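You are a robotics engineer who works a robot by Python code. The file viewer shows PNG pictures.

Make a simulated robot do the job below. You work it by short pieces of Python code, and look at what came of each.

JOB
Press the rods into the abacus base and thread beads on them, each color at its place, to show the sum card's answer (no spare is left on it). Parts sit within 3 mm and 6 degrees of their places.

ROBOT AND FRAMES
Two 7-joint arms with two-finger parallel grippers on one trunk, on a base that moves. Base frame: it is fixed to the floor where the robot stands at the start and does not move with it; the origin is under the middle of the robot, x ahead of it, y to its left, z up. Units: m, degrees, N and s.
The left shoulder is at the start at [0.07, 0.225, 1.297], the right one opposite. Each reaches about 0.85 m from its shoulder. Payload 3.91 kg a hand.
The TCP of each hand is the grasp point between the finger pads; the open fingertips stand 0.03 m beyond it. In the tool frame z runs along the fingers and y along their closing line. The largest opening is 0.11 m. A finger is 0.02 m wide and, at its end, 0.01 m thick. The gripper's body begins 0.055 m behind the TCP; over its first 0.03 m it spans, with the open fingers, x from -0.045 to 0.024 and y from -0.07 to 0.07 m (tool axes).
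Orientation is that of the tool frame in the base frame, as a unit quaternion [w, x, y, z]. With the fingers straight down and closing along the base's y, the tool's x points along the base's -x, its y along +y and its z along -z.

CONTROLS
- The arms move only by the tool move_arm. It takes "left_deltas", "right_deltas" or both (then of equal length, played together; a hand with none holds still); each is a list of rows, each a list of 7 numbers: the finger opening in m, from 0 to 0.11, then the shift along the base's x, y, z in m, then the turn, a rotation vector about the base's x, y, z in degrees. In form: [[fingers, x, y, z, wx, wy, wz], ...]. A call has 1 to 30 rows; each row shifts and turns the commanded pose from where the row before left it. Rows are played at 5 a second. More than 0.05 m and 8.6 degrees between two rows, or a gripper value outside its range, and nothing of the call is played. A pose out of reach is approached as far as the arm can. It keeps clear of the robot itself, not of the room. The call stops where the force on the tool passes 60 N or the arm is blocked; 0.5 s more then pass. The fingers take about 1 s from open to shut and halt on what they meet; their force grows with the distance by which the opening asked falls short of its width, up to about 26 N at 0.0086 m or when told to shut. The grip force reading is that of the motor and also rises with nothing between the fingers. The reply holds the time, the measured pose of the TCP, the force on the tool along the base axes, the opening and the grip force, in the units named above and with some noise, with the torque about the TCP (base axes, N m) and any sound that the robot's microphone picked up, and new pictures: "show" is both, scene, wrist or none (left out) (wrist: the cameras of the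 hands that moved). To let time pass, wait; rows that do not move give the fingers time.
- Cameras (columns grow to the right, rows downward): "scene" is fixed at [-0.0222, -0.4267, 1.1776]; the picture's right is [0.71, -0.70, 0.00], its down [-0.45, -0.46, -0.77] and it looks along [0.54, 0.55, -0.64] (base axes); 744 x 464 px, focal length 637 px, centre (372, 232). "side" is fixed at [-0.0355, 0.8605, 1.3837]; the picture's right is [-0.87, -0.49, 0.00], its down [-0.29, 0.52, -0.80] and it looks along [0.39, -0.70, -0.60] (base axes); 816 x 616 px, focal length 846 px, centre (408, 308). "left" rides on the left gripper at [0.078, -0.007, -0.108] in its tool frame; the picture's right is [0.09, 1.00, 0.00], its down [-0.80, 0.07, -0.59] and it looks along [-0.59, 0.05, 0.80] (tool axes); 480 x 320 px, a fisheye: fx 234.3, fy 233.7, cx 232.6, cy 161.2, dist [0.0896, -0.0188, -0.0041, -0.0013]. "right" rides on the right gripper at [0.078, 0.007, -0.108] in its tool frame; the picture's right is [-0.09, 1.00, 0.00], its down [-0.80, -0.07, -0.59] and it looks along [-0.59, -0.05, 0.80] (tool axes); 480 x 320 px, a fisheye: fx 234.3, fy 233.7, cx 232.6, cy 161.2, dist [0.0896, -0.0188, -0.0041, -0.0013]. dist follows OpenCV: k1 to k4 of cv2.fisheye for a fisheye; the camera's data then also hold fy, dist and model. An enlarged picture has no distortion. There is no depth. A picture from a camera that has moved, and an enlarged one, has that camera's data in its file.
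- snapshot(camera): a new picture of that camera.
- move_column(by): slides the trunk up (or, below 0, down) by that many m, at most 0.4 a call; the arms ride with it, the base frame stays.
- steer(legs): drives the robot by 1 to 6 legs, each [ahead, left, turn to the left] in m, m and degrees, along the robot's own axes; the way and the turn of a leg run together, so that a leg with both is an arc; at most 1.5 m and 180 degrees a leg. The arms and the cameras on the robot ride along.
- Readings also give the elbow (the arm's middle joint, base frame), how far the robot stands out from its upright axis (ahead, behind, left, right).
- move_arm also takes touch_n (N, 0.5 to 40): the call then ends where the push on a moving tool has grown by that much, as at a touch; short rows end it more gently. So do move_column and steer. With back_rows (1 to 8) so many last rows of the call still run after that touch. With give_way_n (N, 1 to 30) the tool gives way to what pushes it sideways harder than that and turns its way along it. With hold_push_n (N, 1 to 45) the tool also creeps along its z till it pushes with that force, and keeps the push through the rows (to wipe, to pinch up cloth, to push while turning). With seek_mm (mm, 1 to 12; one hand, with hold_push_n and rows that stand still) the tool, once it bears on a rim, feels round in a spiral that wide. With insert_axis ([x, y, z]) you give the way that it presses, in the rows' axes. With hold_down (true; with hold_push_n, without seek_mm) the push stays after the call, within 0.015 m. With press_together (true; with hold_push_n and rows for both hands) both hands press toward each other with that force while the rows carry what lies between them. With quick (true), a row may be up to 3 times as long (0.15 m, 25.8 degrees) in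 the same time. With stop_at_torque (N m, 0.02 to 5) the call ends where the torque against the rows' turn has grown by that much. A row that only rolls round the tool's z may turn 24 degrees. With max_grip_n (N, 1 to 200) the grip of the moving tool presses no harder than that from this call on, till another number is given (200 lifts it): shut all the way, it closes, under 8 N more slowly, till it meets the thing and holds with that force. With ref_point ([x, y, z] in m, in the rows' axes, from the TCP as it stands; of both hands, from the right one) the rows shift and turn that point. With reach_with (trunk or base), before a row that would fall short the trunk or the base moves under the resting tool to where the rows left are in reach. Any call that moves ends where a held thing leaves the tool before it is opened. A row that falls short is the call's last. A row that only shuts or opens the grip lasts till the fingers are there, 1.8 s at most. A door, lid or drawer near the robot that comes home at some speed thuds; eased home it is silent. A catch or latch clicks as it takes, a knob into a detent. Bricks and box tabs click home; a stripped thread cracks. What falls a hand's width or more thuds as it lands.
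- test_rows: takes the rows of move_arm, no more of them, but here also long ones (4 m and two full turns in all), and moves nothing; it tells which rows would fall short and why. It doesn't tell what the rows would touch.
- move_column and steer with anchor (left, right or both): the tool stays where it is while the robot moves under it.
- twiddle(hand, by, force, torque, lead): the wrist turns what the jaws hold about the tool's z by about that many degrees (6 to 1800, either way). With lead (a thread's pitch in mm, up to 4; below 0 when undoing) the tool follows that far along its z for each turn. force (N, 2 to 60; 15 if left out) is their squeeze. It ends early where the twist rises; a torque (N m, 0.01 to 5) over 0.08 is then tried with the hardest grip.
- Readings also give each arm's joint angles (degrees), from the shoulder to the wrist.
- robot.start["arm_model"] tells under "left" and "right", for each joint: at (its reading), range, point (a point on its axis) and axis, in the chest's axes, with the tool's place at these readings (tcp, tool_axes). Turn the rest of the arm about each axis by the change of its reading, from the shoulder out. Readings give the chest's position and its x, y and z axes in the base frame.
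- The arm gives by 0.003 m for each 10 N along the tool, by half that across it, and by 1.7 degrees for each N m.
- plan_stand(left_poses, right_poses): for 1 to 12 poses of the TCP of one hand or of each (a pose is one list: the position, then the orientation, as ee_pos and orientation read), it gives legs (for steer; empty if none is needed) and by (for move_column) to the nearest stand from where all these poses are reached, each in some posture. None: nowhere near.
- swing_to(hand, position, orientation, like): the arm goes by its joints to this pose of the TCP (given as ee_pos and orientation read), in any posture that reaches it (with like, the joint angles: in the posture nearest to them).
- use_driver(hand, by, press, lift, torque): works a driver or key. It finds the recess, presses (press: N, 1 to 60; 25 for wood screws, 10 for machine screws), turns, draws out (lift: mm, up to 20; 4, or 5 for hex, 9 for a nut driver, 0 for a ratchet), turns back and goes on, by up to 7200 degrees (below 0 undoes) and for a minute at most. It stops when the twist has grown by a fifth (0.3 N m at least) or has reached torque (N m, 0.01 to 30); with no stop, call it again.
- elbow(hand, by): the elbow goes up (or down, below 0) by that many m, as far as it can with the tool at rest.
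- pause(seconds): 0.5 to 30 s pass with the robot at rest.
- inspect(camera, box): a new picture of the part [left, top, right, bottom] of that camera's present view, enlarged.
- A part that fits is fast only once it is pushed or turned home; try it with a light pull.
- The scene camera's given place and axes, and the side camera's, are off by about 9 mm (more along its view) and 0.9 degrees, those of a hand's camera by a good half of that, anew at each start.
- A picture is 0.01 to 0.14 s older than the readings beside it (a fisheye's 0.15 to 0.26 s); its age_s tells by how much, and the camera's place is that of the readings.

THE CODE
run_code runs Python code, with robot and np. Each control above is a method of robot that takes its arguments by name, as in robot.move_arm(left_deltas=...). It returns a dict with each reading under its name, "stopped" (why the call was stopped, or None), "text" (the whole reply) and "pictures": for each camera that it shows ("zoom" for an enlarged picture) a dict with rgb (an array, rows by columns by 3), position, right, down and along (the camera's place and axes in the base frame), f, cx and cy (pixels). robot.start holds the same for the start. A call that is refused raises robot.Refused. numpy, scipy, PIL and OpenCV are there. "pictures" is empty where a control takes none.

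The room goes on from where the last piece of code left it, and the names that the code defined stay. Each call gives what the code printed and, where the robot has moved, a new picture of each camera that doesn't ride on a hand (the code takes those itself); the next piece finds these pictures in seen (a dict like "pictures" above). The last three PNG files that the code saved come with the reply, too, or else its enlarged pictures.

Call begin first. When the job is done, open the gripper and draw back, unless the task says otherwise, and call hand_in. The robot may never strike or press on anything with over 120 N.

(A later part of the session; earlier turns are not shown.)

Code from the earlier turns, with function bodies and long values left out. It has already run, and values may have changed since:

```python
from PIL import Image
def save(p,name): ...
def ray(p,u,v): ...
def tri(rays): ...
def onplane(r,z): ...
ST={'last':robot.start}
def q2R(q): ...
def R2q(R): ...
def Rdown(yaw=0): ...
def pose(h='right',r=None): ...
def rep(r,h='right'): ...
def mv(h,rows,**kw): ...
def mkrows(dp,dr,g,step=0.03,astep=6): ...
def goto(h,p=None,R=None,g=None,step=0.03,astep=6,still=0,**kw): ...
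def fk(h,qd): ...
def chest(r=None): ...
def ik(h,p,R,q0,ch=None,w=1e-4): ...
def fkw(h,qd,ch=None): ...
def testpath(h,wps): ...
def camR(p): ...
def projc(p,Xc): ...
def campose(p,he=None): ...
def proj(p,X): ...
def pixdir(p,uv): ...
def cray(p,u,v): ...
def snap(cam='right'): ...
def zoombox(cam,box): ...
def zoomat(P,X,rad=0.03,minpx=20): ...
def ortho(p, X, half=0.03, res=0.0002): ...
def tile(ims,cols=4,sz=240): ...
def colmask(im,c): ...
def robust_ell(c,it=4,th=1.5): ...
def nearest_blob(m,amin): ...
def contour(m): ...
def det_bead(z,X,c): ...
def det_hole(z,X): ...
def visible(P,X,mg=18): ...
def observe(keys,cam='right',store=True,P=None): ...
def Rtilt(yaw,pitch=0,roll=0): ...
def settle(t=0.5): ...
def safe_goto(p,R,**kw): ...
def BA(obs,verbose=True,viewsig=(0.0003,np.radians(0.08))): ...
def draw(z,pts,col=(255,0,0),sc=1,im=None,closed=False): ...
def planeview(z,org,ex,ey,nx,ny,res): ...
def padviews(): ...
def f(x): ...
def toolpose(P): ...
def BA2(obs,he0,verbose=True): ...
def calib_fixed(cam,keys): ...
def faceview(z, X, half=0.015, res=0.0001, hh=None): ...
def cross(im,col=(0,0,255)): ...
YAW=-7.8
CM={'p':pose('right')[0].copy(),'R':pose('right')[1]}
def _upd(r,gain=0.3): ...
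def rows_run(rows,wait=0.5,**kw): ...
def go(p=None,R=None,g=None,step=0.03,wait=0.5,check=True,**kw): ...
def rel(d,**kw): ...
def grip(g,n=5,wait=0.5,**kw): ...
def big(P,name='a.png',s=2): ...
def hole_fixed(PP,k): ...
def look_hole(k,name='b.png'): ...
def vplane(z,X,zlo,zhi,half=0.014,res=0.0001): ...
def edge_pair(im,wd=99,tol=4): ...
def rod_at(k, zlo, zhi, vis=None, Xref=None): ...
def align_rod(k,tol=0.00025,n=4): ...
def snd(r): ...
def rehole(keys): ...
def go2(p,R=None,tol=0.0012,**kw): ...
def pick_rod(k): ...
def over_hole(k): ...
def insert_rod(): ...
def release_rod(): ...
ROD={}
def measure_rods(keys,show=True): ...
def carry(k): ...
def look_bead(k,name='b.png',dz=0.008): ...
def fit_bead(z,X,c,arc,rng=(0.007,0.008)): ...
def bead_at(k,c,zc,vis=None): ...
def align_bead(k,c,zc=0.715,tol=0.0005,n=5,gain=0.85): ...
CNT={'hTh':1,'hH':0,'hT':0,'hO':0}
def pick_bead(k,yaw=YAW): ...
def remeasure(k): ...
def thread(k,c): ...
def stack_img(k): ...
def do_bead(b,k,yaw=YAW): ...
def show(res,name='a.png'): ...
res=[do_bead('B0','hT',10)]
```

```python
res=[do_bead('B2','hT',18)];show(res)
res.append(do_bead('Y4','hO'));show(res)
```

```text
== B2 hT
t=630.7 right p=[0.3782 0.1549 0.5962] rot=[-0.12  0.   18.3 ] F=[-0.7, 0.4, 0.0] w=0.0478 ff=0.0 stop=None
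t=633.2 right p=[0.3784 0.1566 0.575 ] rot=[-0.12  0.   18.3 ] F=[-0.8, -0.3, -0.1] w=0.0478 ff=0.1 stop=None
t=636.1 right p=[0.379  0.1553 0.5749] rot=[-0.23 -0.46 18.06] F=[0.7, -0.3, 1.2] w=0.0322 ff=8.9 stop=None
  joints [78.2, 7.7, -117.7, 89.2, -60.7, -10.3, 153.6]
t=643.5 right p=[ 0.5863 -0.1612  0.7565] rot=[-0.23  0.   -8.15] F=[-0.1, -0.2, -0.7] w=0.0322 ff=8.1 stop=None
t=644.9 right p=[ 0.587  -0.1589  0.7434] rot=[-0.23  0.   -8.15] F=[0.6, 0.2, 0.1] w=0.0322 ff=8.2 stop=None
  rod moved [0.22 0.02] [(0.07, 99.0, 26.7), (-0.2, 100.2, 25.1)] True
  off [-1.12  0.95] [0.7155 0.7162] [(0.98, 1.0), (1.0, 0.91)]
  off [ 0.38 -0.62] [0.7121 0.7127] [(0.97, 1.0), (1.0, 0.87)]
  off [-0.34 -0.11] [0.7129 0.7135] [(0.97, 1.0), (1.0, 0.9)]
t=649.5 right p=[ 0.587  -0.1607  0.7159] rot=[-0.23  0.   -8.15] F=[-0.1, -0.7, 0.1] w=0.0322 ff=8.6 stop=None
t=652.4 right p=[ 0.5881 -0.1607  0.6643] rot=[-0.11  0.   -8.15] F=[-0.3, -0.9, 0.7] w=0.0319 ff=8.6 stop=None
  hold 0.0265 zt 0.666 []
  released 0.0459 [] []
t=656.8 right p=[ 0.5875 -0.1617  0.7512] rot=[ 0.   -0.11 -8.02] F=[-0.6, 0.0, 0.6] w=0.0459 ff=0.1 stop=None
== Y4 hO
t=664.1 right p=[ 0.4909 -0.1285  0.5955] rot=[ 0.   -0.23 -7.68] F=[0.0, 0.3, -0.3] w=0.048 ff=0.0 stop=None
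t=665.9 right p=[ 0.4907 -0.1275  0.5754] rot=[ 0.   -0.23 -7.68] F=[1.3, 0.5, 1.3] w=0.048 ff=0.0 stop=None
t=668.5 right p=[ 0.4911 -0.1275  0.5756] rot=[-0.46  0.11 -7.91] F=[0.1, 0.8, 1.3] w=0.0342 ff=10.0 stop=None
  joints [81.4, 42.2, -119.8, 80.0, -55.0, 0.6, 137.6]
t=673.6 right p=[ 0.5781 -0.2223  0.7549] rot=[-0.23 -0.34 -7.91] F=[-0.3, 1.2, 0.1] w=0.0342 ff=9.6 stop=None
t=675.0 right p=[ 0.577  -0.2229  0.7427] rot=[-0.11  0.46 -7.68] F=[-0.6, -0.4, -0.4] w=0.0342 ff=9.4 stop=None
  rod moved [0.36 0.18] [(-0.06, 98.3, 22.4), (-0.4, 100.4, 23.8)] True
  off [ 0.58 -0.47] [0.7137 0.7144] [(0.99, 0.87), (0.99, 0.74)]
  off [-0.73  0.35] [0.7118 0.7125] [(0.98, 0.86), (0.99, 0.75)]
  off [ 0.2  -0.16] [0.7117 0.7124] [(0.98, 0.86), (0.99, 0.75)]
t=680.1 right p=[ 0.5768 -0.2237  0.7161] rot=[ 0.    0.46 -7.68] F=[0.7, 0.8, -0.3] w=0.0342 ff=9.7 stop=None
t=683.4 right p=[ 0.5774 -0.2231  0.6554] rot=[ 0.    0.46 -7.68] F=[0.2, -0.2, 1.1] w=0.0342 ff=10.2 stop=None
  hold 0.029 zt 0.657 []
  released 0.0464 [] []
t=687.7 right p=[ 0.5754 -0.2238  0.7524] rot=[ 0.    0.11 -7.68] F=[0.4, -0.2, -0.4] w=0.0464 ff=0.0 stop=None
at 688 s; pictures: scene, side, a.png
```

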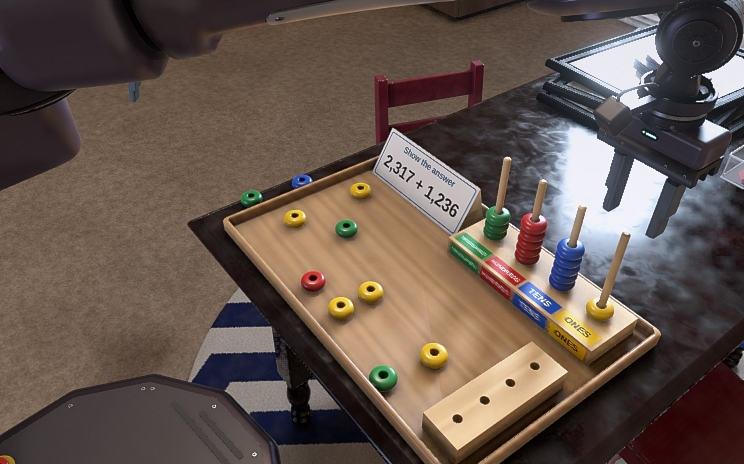

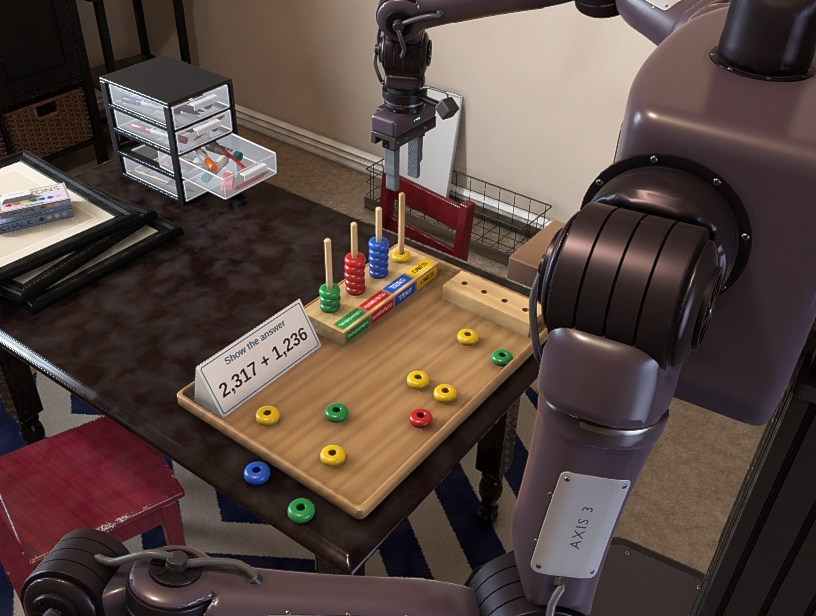

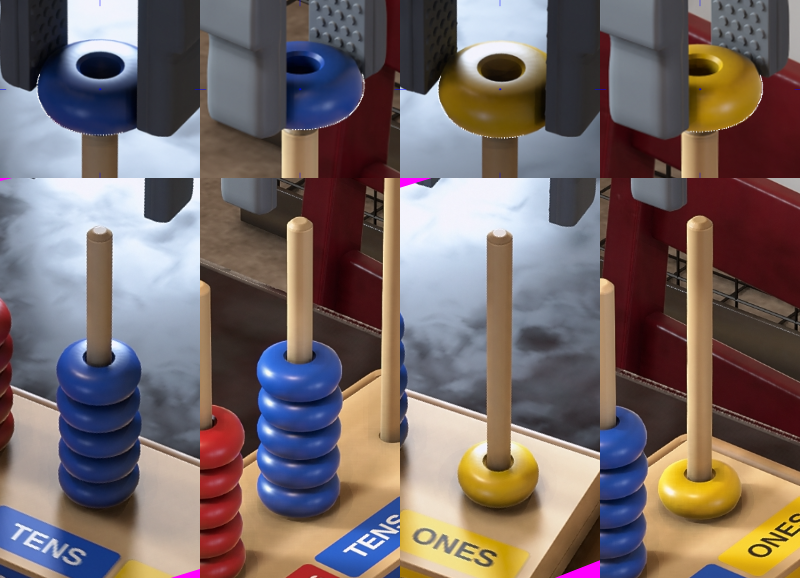

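```python
res=[do_bead('Y5','hO')];show(res)
res.append(do_bead('Y2','hO',0));show(res)
```

```text
== Y5 hO
t=694.4 right p=[ 0.3917 -0.1118  0.5952] rot=[ 0.    0.23 -7.91] F=[0.3, 0.0, 0.0] w=0.0481 ff=0.1 stop=None
t=696.1 right p=[ 0.3911 -0.111   0.5744] rot=[ 0.    0.23 -7.91] F=[-0.1, 0.4, 0.2] w=0.0481 ff=0.0 stop=None
t=699.0 right p=[ 0.3924 -0.1125  0.5737] rot=[ 0.    0.11 -8.02] F=[-0.1, -0.1, 0.2] w=0.0343 ff=9.4 stop=None
  joints [80.1, 53.1, -120.1, 102.2, -54.6, -12.0, 144.7]
t=704.5 right p=[ 0.5771 -0.2211  0.7549] rot=[-0.11 -0.23 -7.8 ] F=[-0.9, 1.6, -0.8] w=0.0343 ff=9.5 stop=None
t=706.3 right p=[ 0.5769 -0.2229  0.7426] rot=[-0.11  0.23 -7.68] F=[-0.4, 0.3, 0.0] w=0.0343 ff=9.6 stop=None
  rod moved [ 0.01 -0.01] [(0.01, 98.4, 22.5), (-0.0, 100.5, 23.9)] True
  off [-0.7   0.29] [0.7155 0.716 ] [(1.0, 0.92), (0.98, 0.75)]
  off [-0.17  0.5 ] [0.7117 0.7124] [(0.99, 0.93), (0.99, 0.73)]
t=709.2 right p=[ 0.5788 -0.2222  0.7338] rot=[-0.11  0.23 -7.68] F=[0.1, -0.2, 0.2] w=0.0343 ff=9.3 stop=stopped in row 4 (right hand): the force on the tool changed by as much as was asked; the commanded pose now lies on the row's line, as far along as the tool got
Traceback (most recent call last):
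  File "code57", line 2, in <module>
    res=[do_bead('Y5','hO')];show(res)
         ~~~~~~~^^^^^^^^^^^
  File "code50", line 36, in do_bead
    print('==',b,k);pick_bead(b,yaw);print('  joints',ST['last']['right_joint angles']);carry(k);thread(k,b[0]);return np.hstack([cv2.resize(v,(225,200)) for v in ST['vis']]),stack_img(k)
                                                                                                 ~~~~~~^^^^^^^^
  File "code50", line 24, in thread
    r=rows_run([[0,0,0,-0.003,0,0,0]]*8,touch_n=3);rep(r);assert not r['stopped'],r['stopped']
                                                                 ^^^^^^^^^^^^^^^^
AssertionError: stopped in row 4 (right hand): the force on the tool changed by as much as was asked; the commanded pose now lies on the row's line, as far along as the tool got
at 709 s; pictures: scene, side, 1395_zoom.png, 1398_zoom.png, 1399_zoom.png
```

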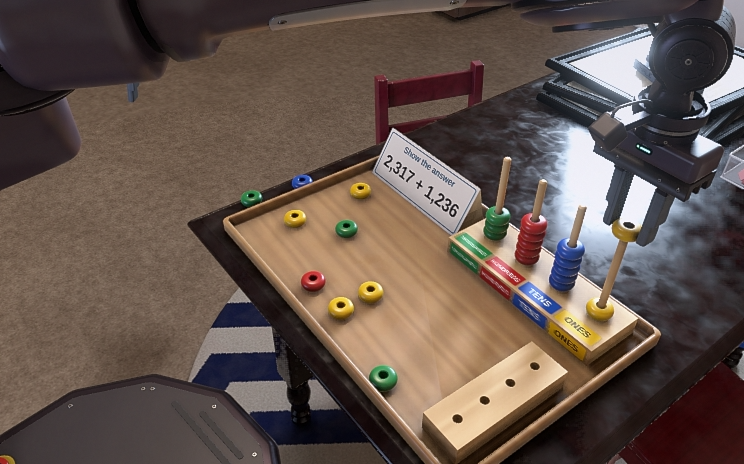

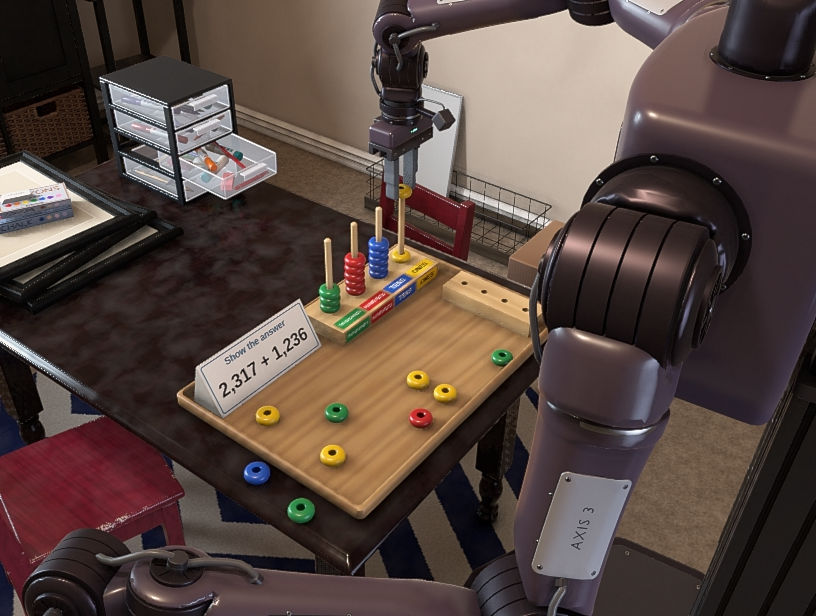

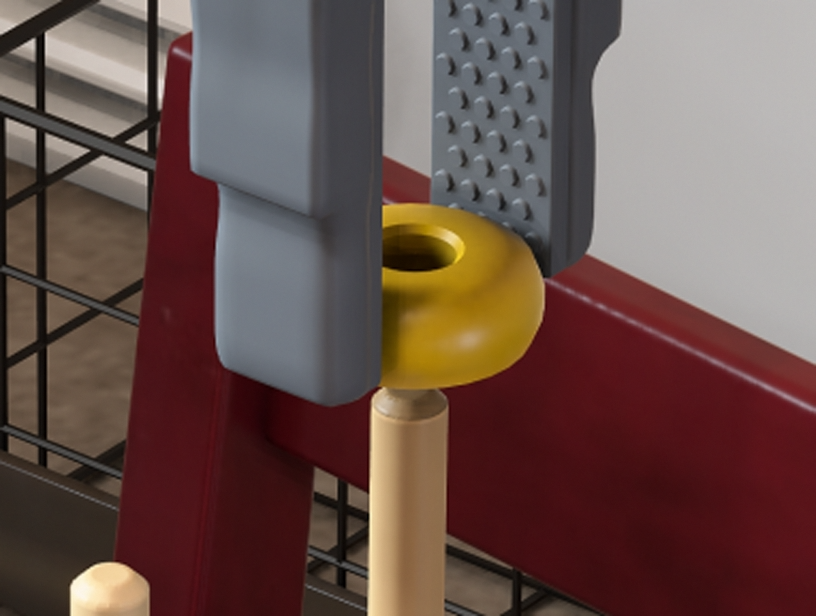

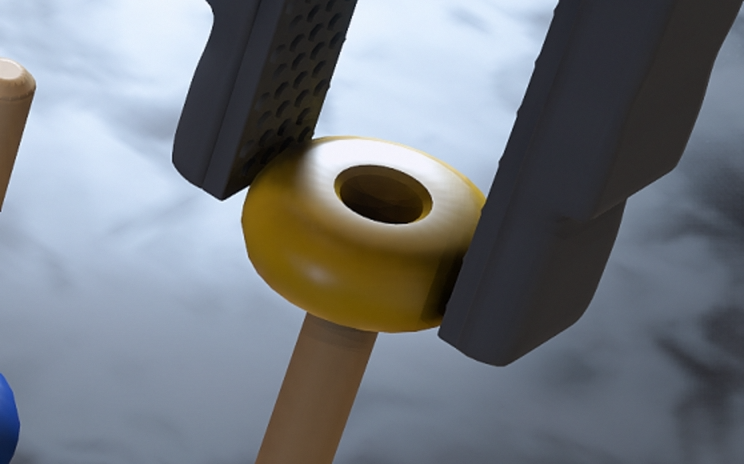

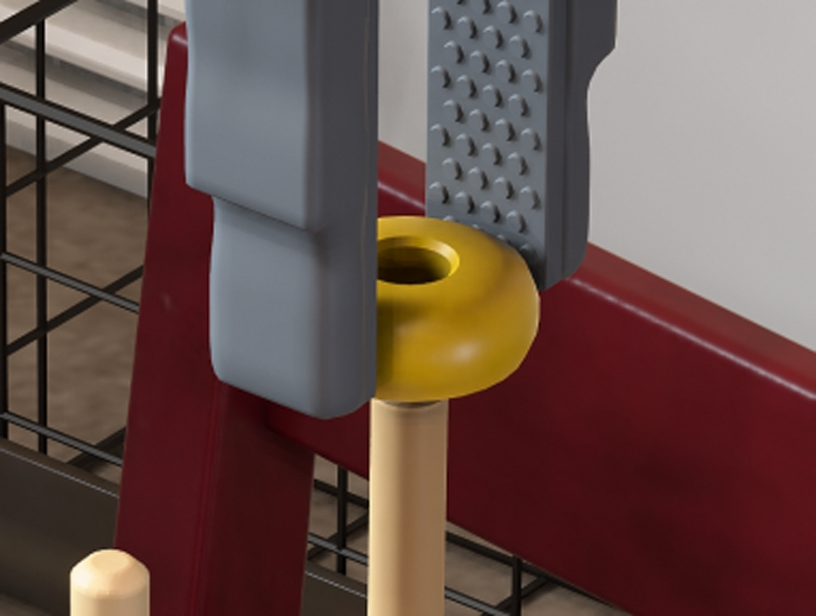

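```python
vis=[];print(bead_at('hO','Y',0.707,vis));print(rod_at(None,0.670,0.682,Xref=ROD['hO']));zs=look_bead('hO',dz=0.003)
```

```text
(array([0.00051999, 0.00079708]), [np.float64(0.7056347357099846), np.float64(0.7062793119763576)], [(0.99, 0.91), (0.98, 0.85)])
(array([0.00012963, 0.00019403]), [(np.float64(-0.14), 98.3, 21.7), (np.float64(-0.21), 100.5, 21.8)])
at 709 s; pictures: b.png
```

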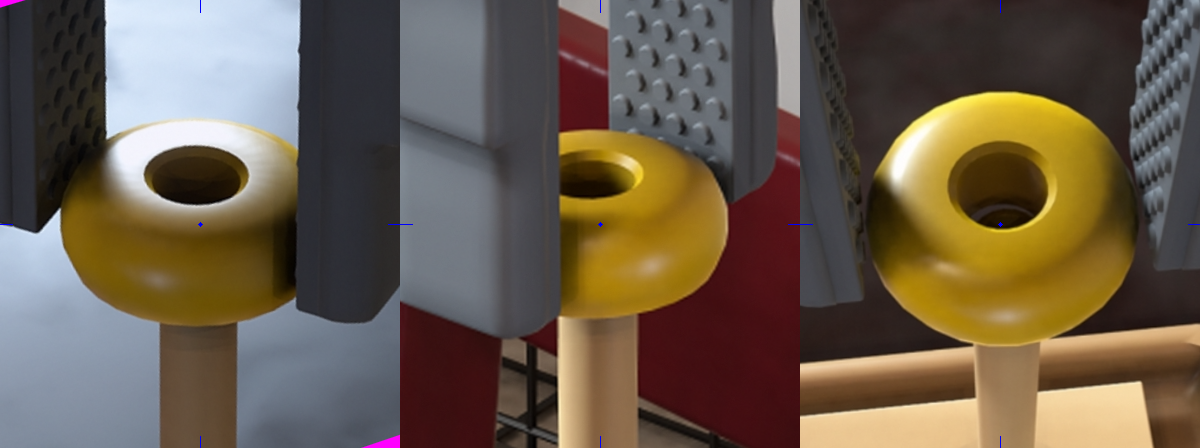

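```python
r=rows_run([[0,-0.0004,-0.0006,0,0,0,0]]);rep(r)
print(bead_at('hO','Y',0.706))
r=rows_run([[0,0,0,-0.002,0,0,0]]*9,touch_n=4);rep(r);assert not r['stopped']
r=rows_run(mkrows([0,0,0.657-CM['p'][2]],[0,0,0],0,step=0.005),touch_n=4);rep(r);assert r['right_ee_pos'][2]<0.68
r=grip(0.046,5);print(snd(r))
r=rel([0,0,0.752-CM['p'][2]],step=0.015);rep(r);CNT['hO']+=1
Image.fromarray(stack_img('hO')).save('b.png')
```

```text
t=710.1 right p=[ 0.5784 -0.2227  0.7339] rot=[-0.11  0.23 -7.68] F=[-0.3, 0.0, 0.2] w=0.0343 ff=9.7 stop=None
(array([8.59282814e-05, 3.57337611e-04]), [np.float64(0.7057015742415662), np.float64(0.7064346841374959)], [(0.99, 0.91), (0.98, 0.84)])
t=712.7 right p=[ 0.5789 -0.2228  0.7168] rot=[-0.11  0.23 -7.68] F=[0.2, -0.4, -0.2] w=0.0343 ff=9.7 stop=None
t=716.0 right p=[ 0.5785 -0.2224  0.657 ] rot=[-0.11  0.23 -7.8 ] F=[0.2, -0.2, 0.3] w=0.0343 ff=10.0 stop=None
[]
t=720.4 right p=[ 0.5794 -0.2231  0.7539] rot=[ 0.11  0.34 -7.8 ] F=[-0.1, -0.4, 0.9] w=0.0465 ff=0.1 stop=None
at 720 s; pictures: scene, side, b.png
```

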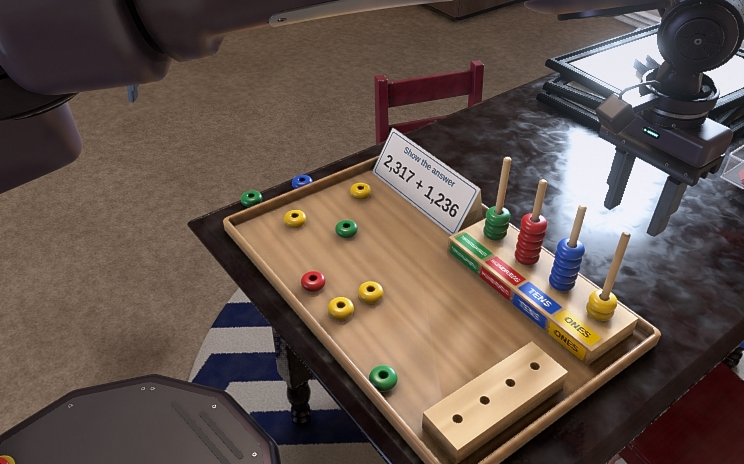

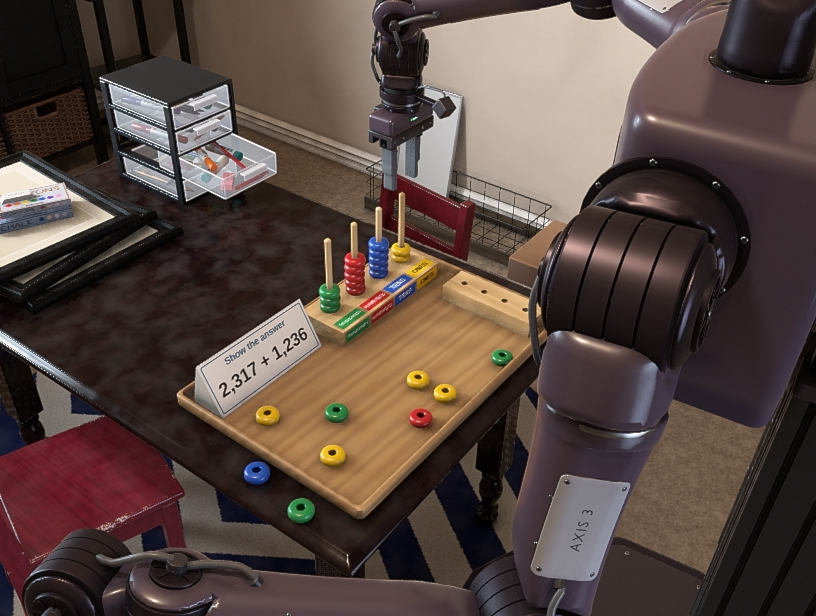

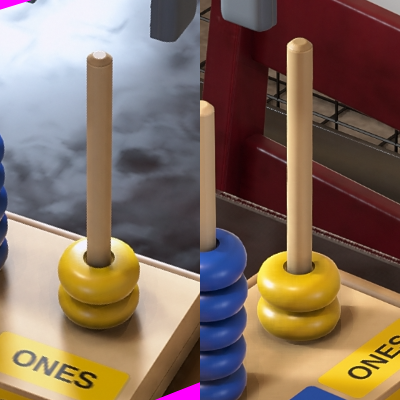

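```python
res=[do_bead('Y2','hO',0)];show(res);print(CNT)
```

```text
== Y2 hO
t=728.4 right p=[0.4104 0.0186 0.5955] rot=[-0.11 -0.11 -0.11] F=[0.6, 0.3, -0.9] w=0.0485 ff=0.0 stop=None
t=730.2 right p=[0.4099 0.0185 0.5754] rot=[-0.11 -0.11 -0.11] F=[0.1, -0.1, 0.1] w=0.0485 ff=0.1 stop=None
t=733.0 right p=[0.4101 0.0187 0.5753] rot=[-0.34 -0.34  0.11] F=[0.0, 0.4, 1.5] w=0.0341 ff=9.9 stop=None
  joints [78.7, 30.9, -117.1, 96.3, -58.6, -12.1, 154.3]
t=739.2 right p=[ 0.5796 -0.2204  0.7546] rot=[ 0.11  0.   -7.68] F=[-0.5, 0.7, 0.2] w=0.0341 ff=9.5 stop=None
t=741.1 right p=[ 0.5768 -0.2225  0.7434] rot=[ 0.11  0.   -7.68] F=[-0.8, 0.6, -0.3] w=0.0341 ff=10.7 stop=None
  rod moved [0.02 0.01] [(-0.01, 98.4, 22.5), (-0.02, 100.4, 23.8)] True
  off [-0.66 -0.55] [0.7143 0.7149] [(0.97, 0.88), (0.99, 0.77)]
  off [-0.39 -0.26] [0.7131 0.7138] [(0.97, 0.87), (0.99, 0.75)]
t=744.7 right p=[ 0.5776 -0.2237  0.7166] rot=[ 0.11  0.   -7.68] F=[0.2, -0.1, -0.3] w=0.0341 ff=10.2 stop=None
t=748.0 right p=[ 0.5784 -0.2234  0.6558] rot=[ 0.11  0.   -7.68] F=[0.5, 0.2, -0.4] w=0.0341 ff=9.9 stop=None
  hold 0.0276 zt 0.657 []
  released 0.046 [] []
t=752.4 right p=[ 0.5775 -0.2223  0.7527] rot=[ 0.11  0.11 -8.02] F=[-0.9, 0.3, 0.6] w=0.046 ff=0.1 stop=None
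{'hTh': 3, 'hH': 5, 'hT': 5, 'hO': 3}
at 752 s; pictures: scene, side, a.png
```

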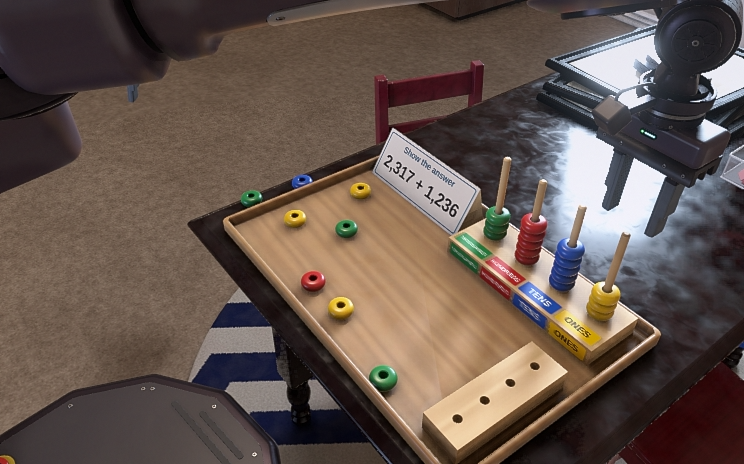

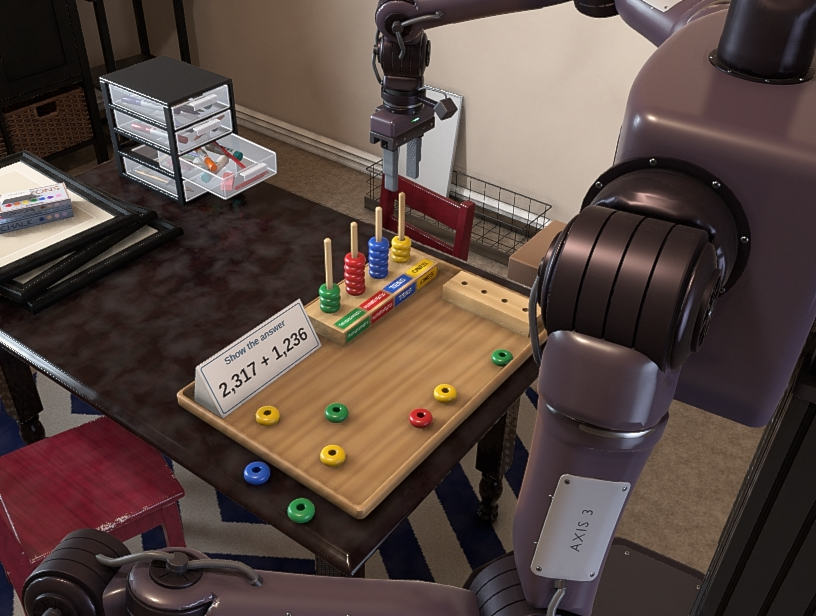

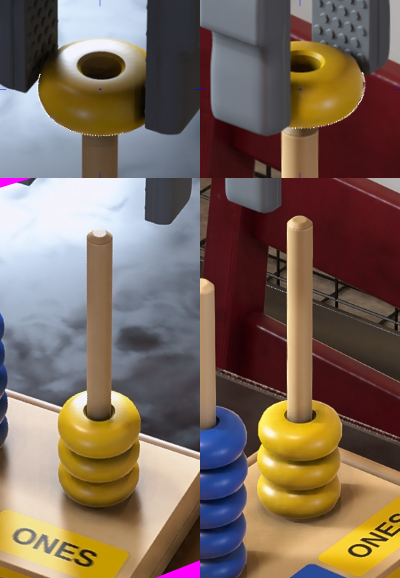

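```python
r=go([0.46,-0.20,0.765],Rdown(YAW));r=grip(0.11,5);rep(r)
r=robot.move_column(by=0.10);ST['last']=r;rep(r);r=settle(2.0)
ims=measure_rods(['hTh','hH','hT','hO'])
for k in ROD:
    lo,i1=rod_at(None,0.660,0.668,Xref=ROD[k]);hi,i2=rod_at(None,0.688,0.696,Xref=ROD[k]);print(k,'lean',np.degrees((hi-lo)/0.028).round(2))
Image.fromarray(tile(ims)).save('c.png')
save(zoombox('scene',[365,115,665,385]),'a.png');save(zoombox('side',[185,180,465,425]),'b.png')
```

```text
t=756.8 right p=[ 0.4588 -0.2     0.7628] rot=[-0.23  0.   -7.45] F=[0.2, -0.5, 0.2] w=0.1096 ff=0.0 stop=None
t=758.6 right p=[ 0.4602 -0.2     0.8626] rot=[-0.34  0.11 -7.34] F=[-0.2, 0.0, -0.2] w=0.1096 ff=0.0 stop=None
hTh [ 0.6029 -0.0382  0.703 ] [(0.28, 100.3, 21.1), (-0.12, 99.5, 26.1)]
hH [ 0.5944 -0.0995  0.703 ] [(0.09, 100.2, 17.0), (-0.17, 100.3, 26.3)]
hT [ 0.586  -0.1608  0.703 ] [(0.02, 99.1, 28.0), (0.01, 100.0, 27.6)]
hO [ 0.5775 -0.2221  0.703 ] [(0.03, 98.4, 20.9), (-0.03, 100.4, 24.9)]
hTh lean [ 0.01 -0.16]
hH lean [ 0.04 -0.23]
hT lean [ 0.02 -0.17]
hO lean [ 0.1  -0.18]
at 761 s; pictures: scene, side, c.png, a.png, b.png
```

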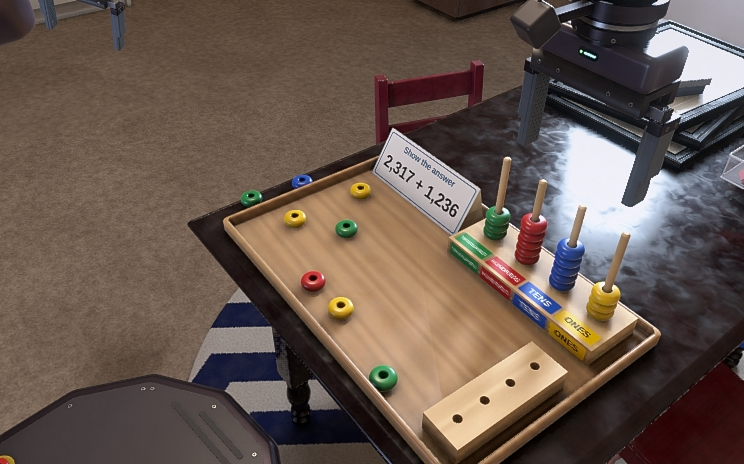

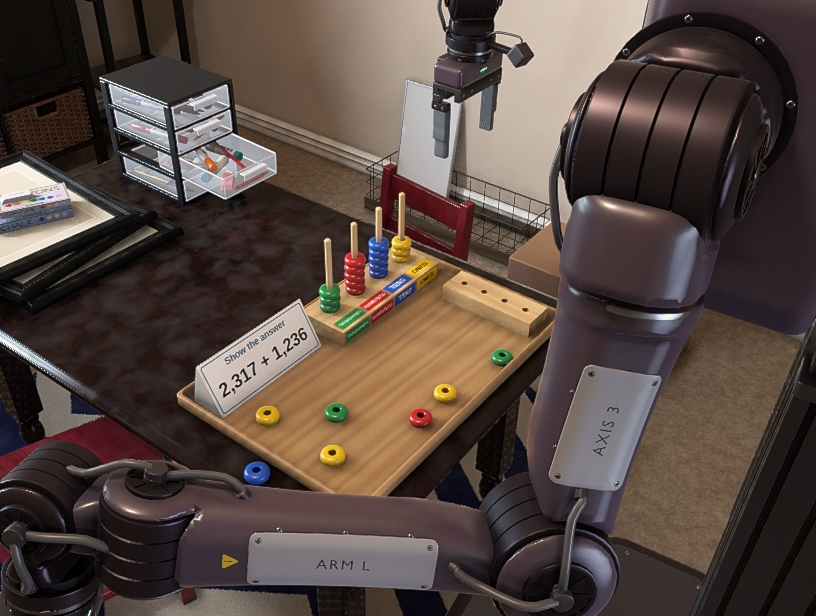

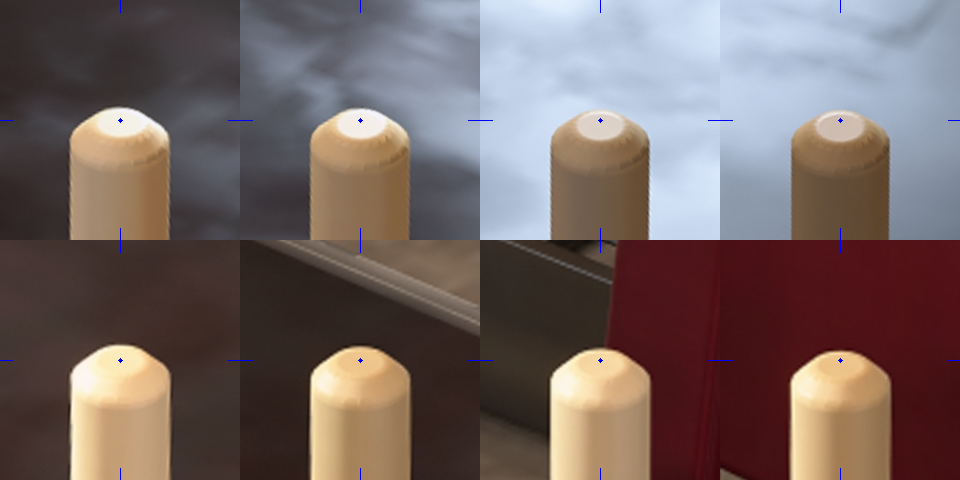

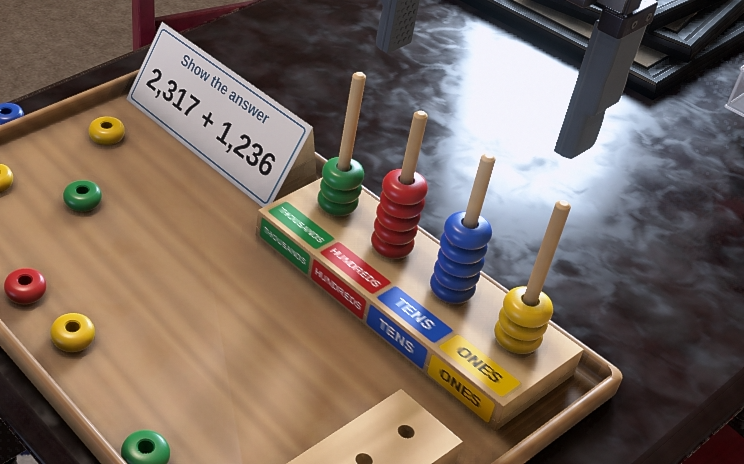

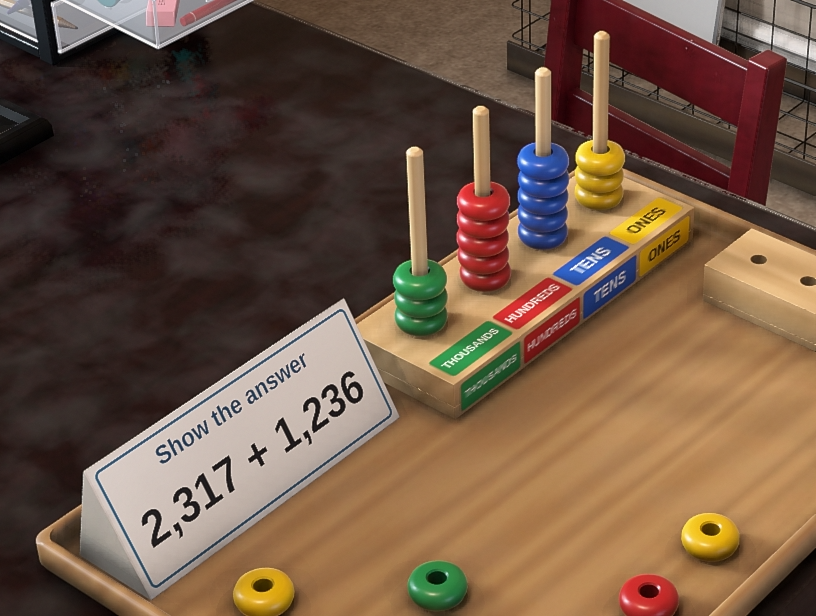

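Request:
hand_in()

```text
Handed in.
```

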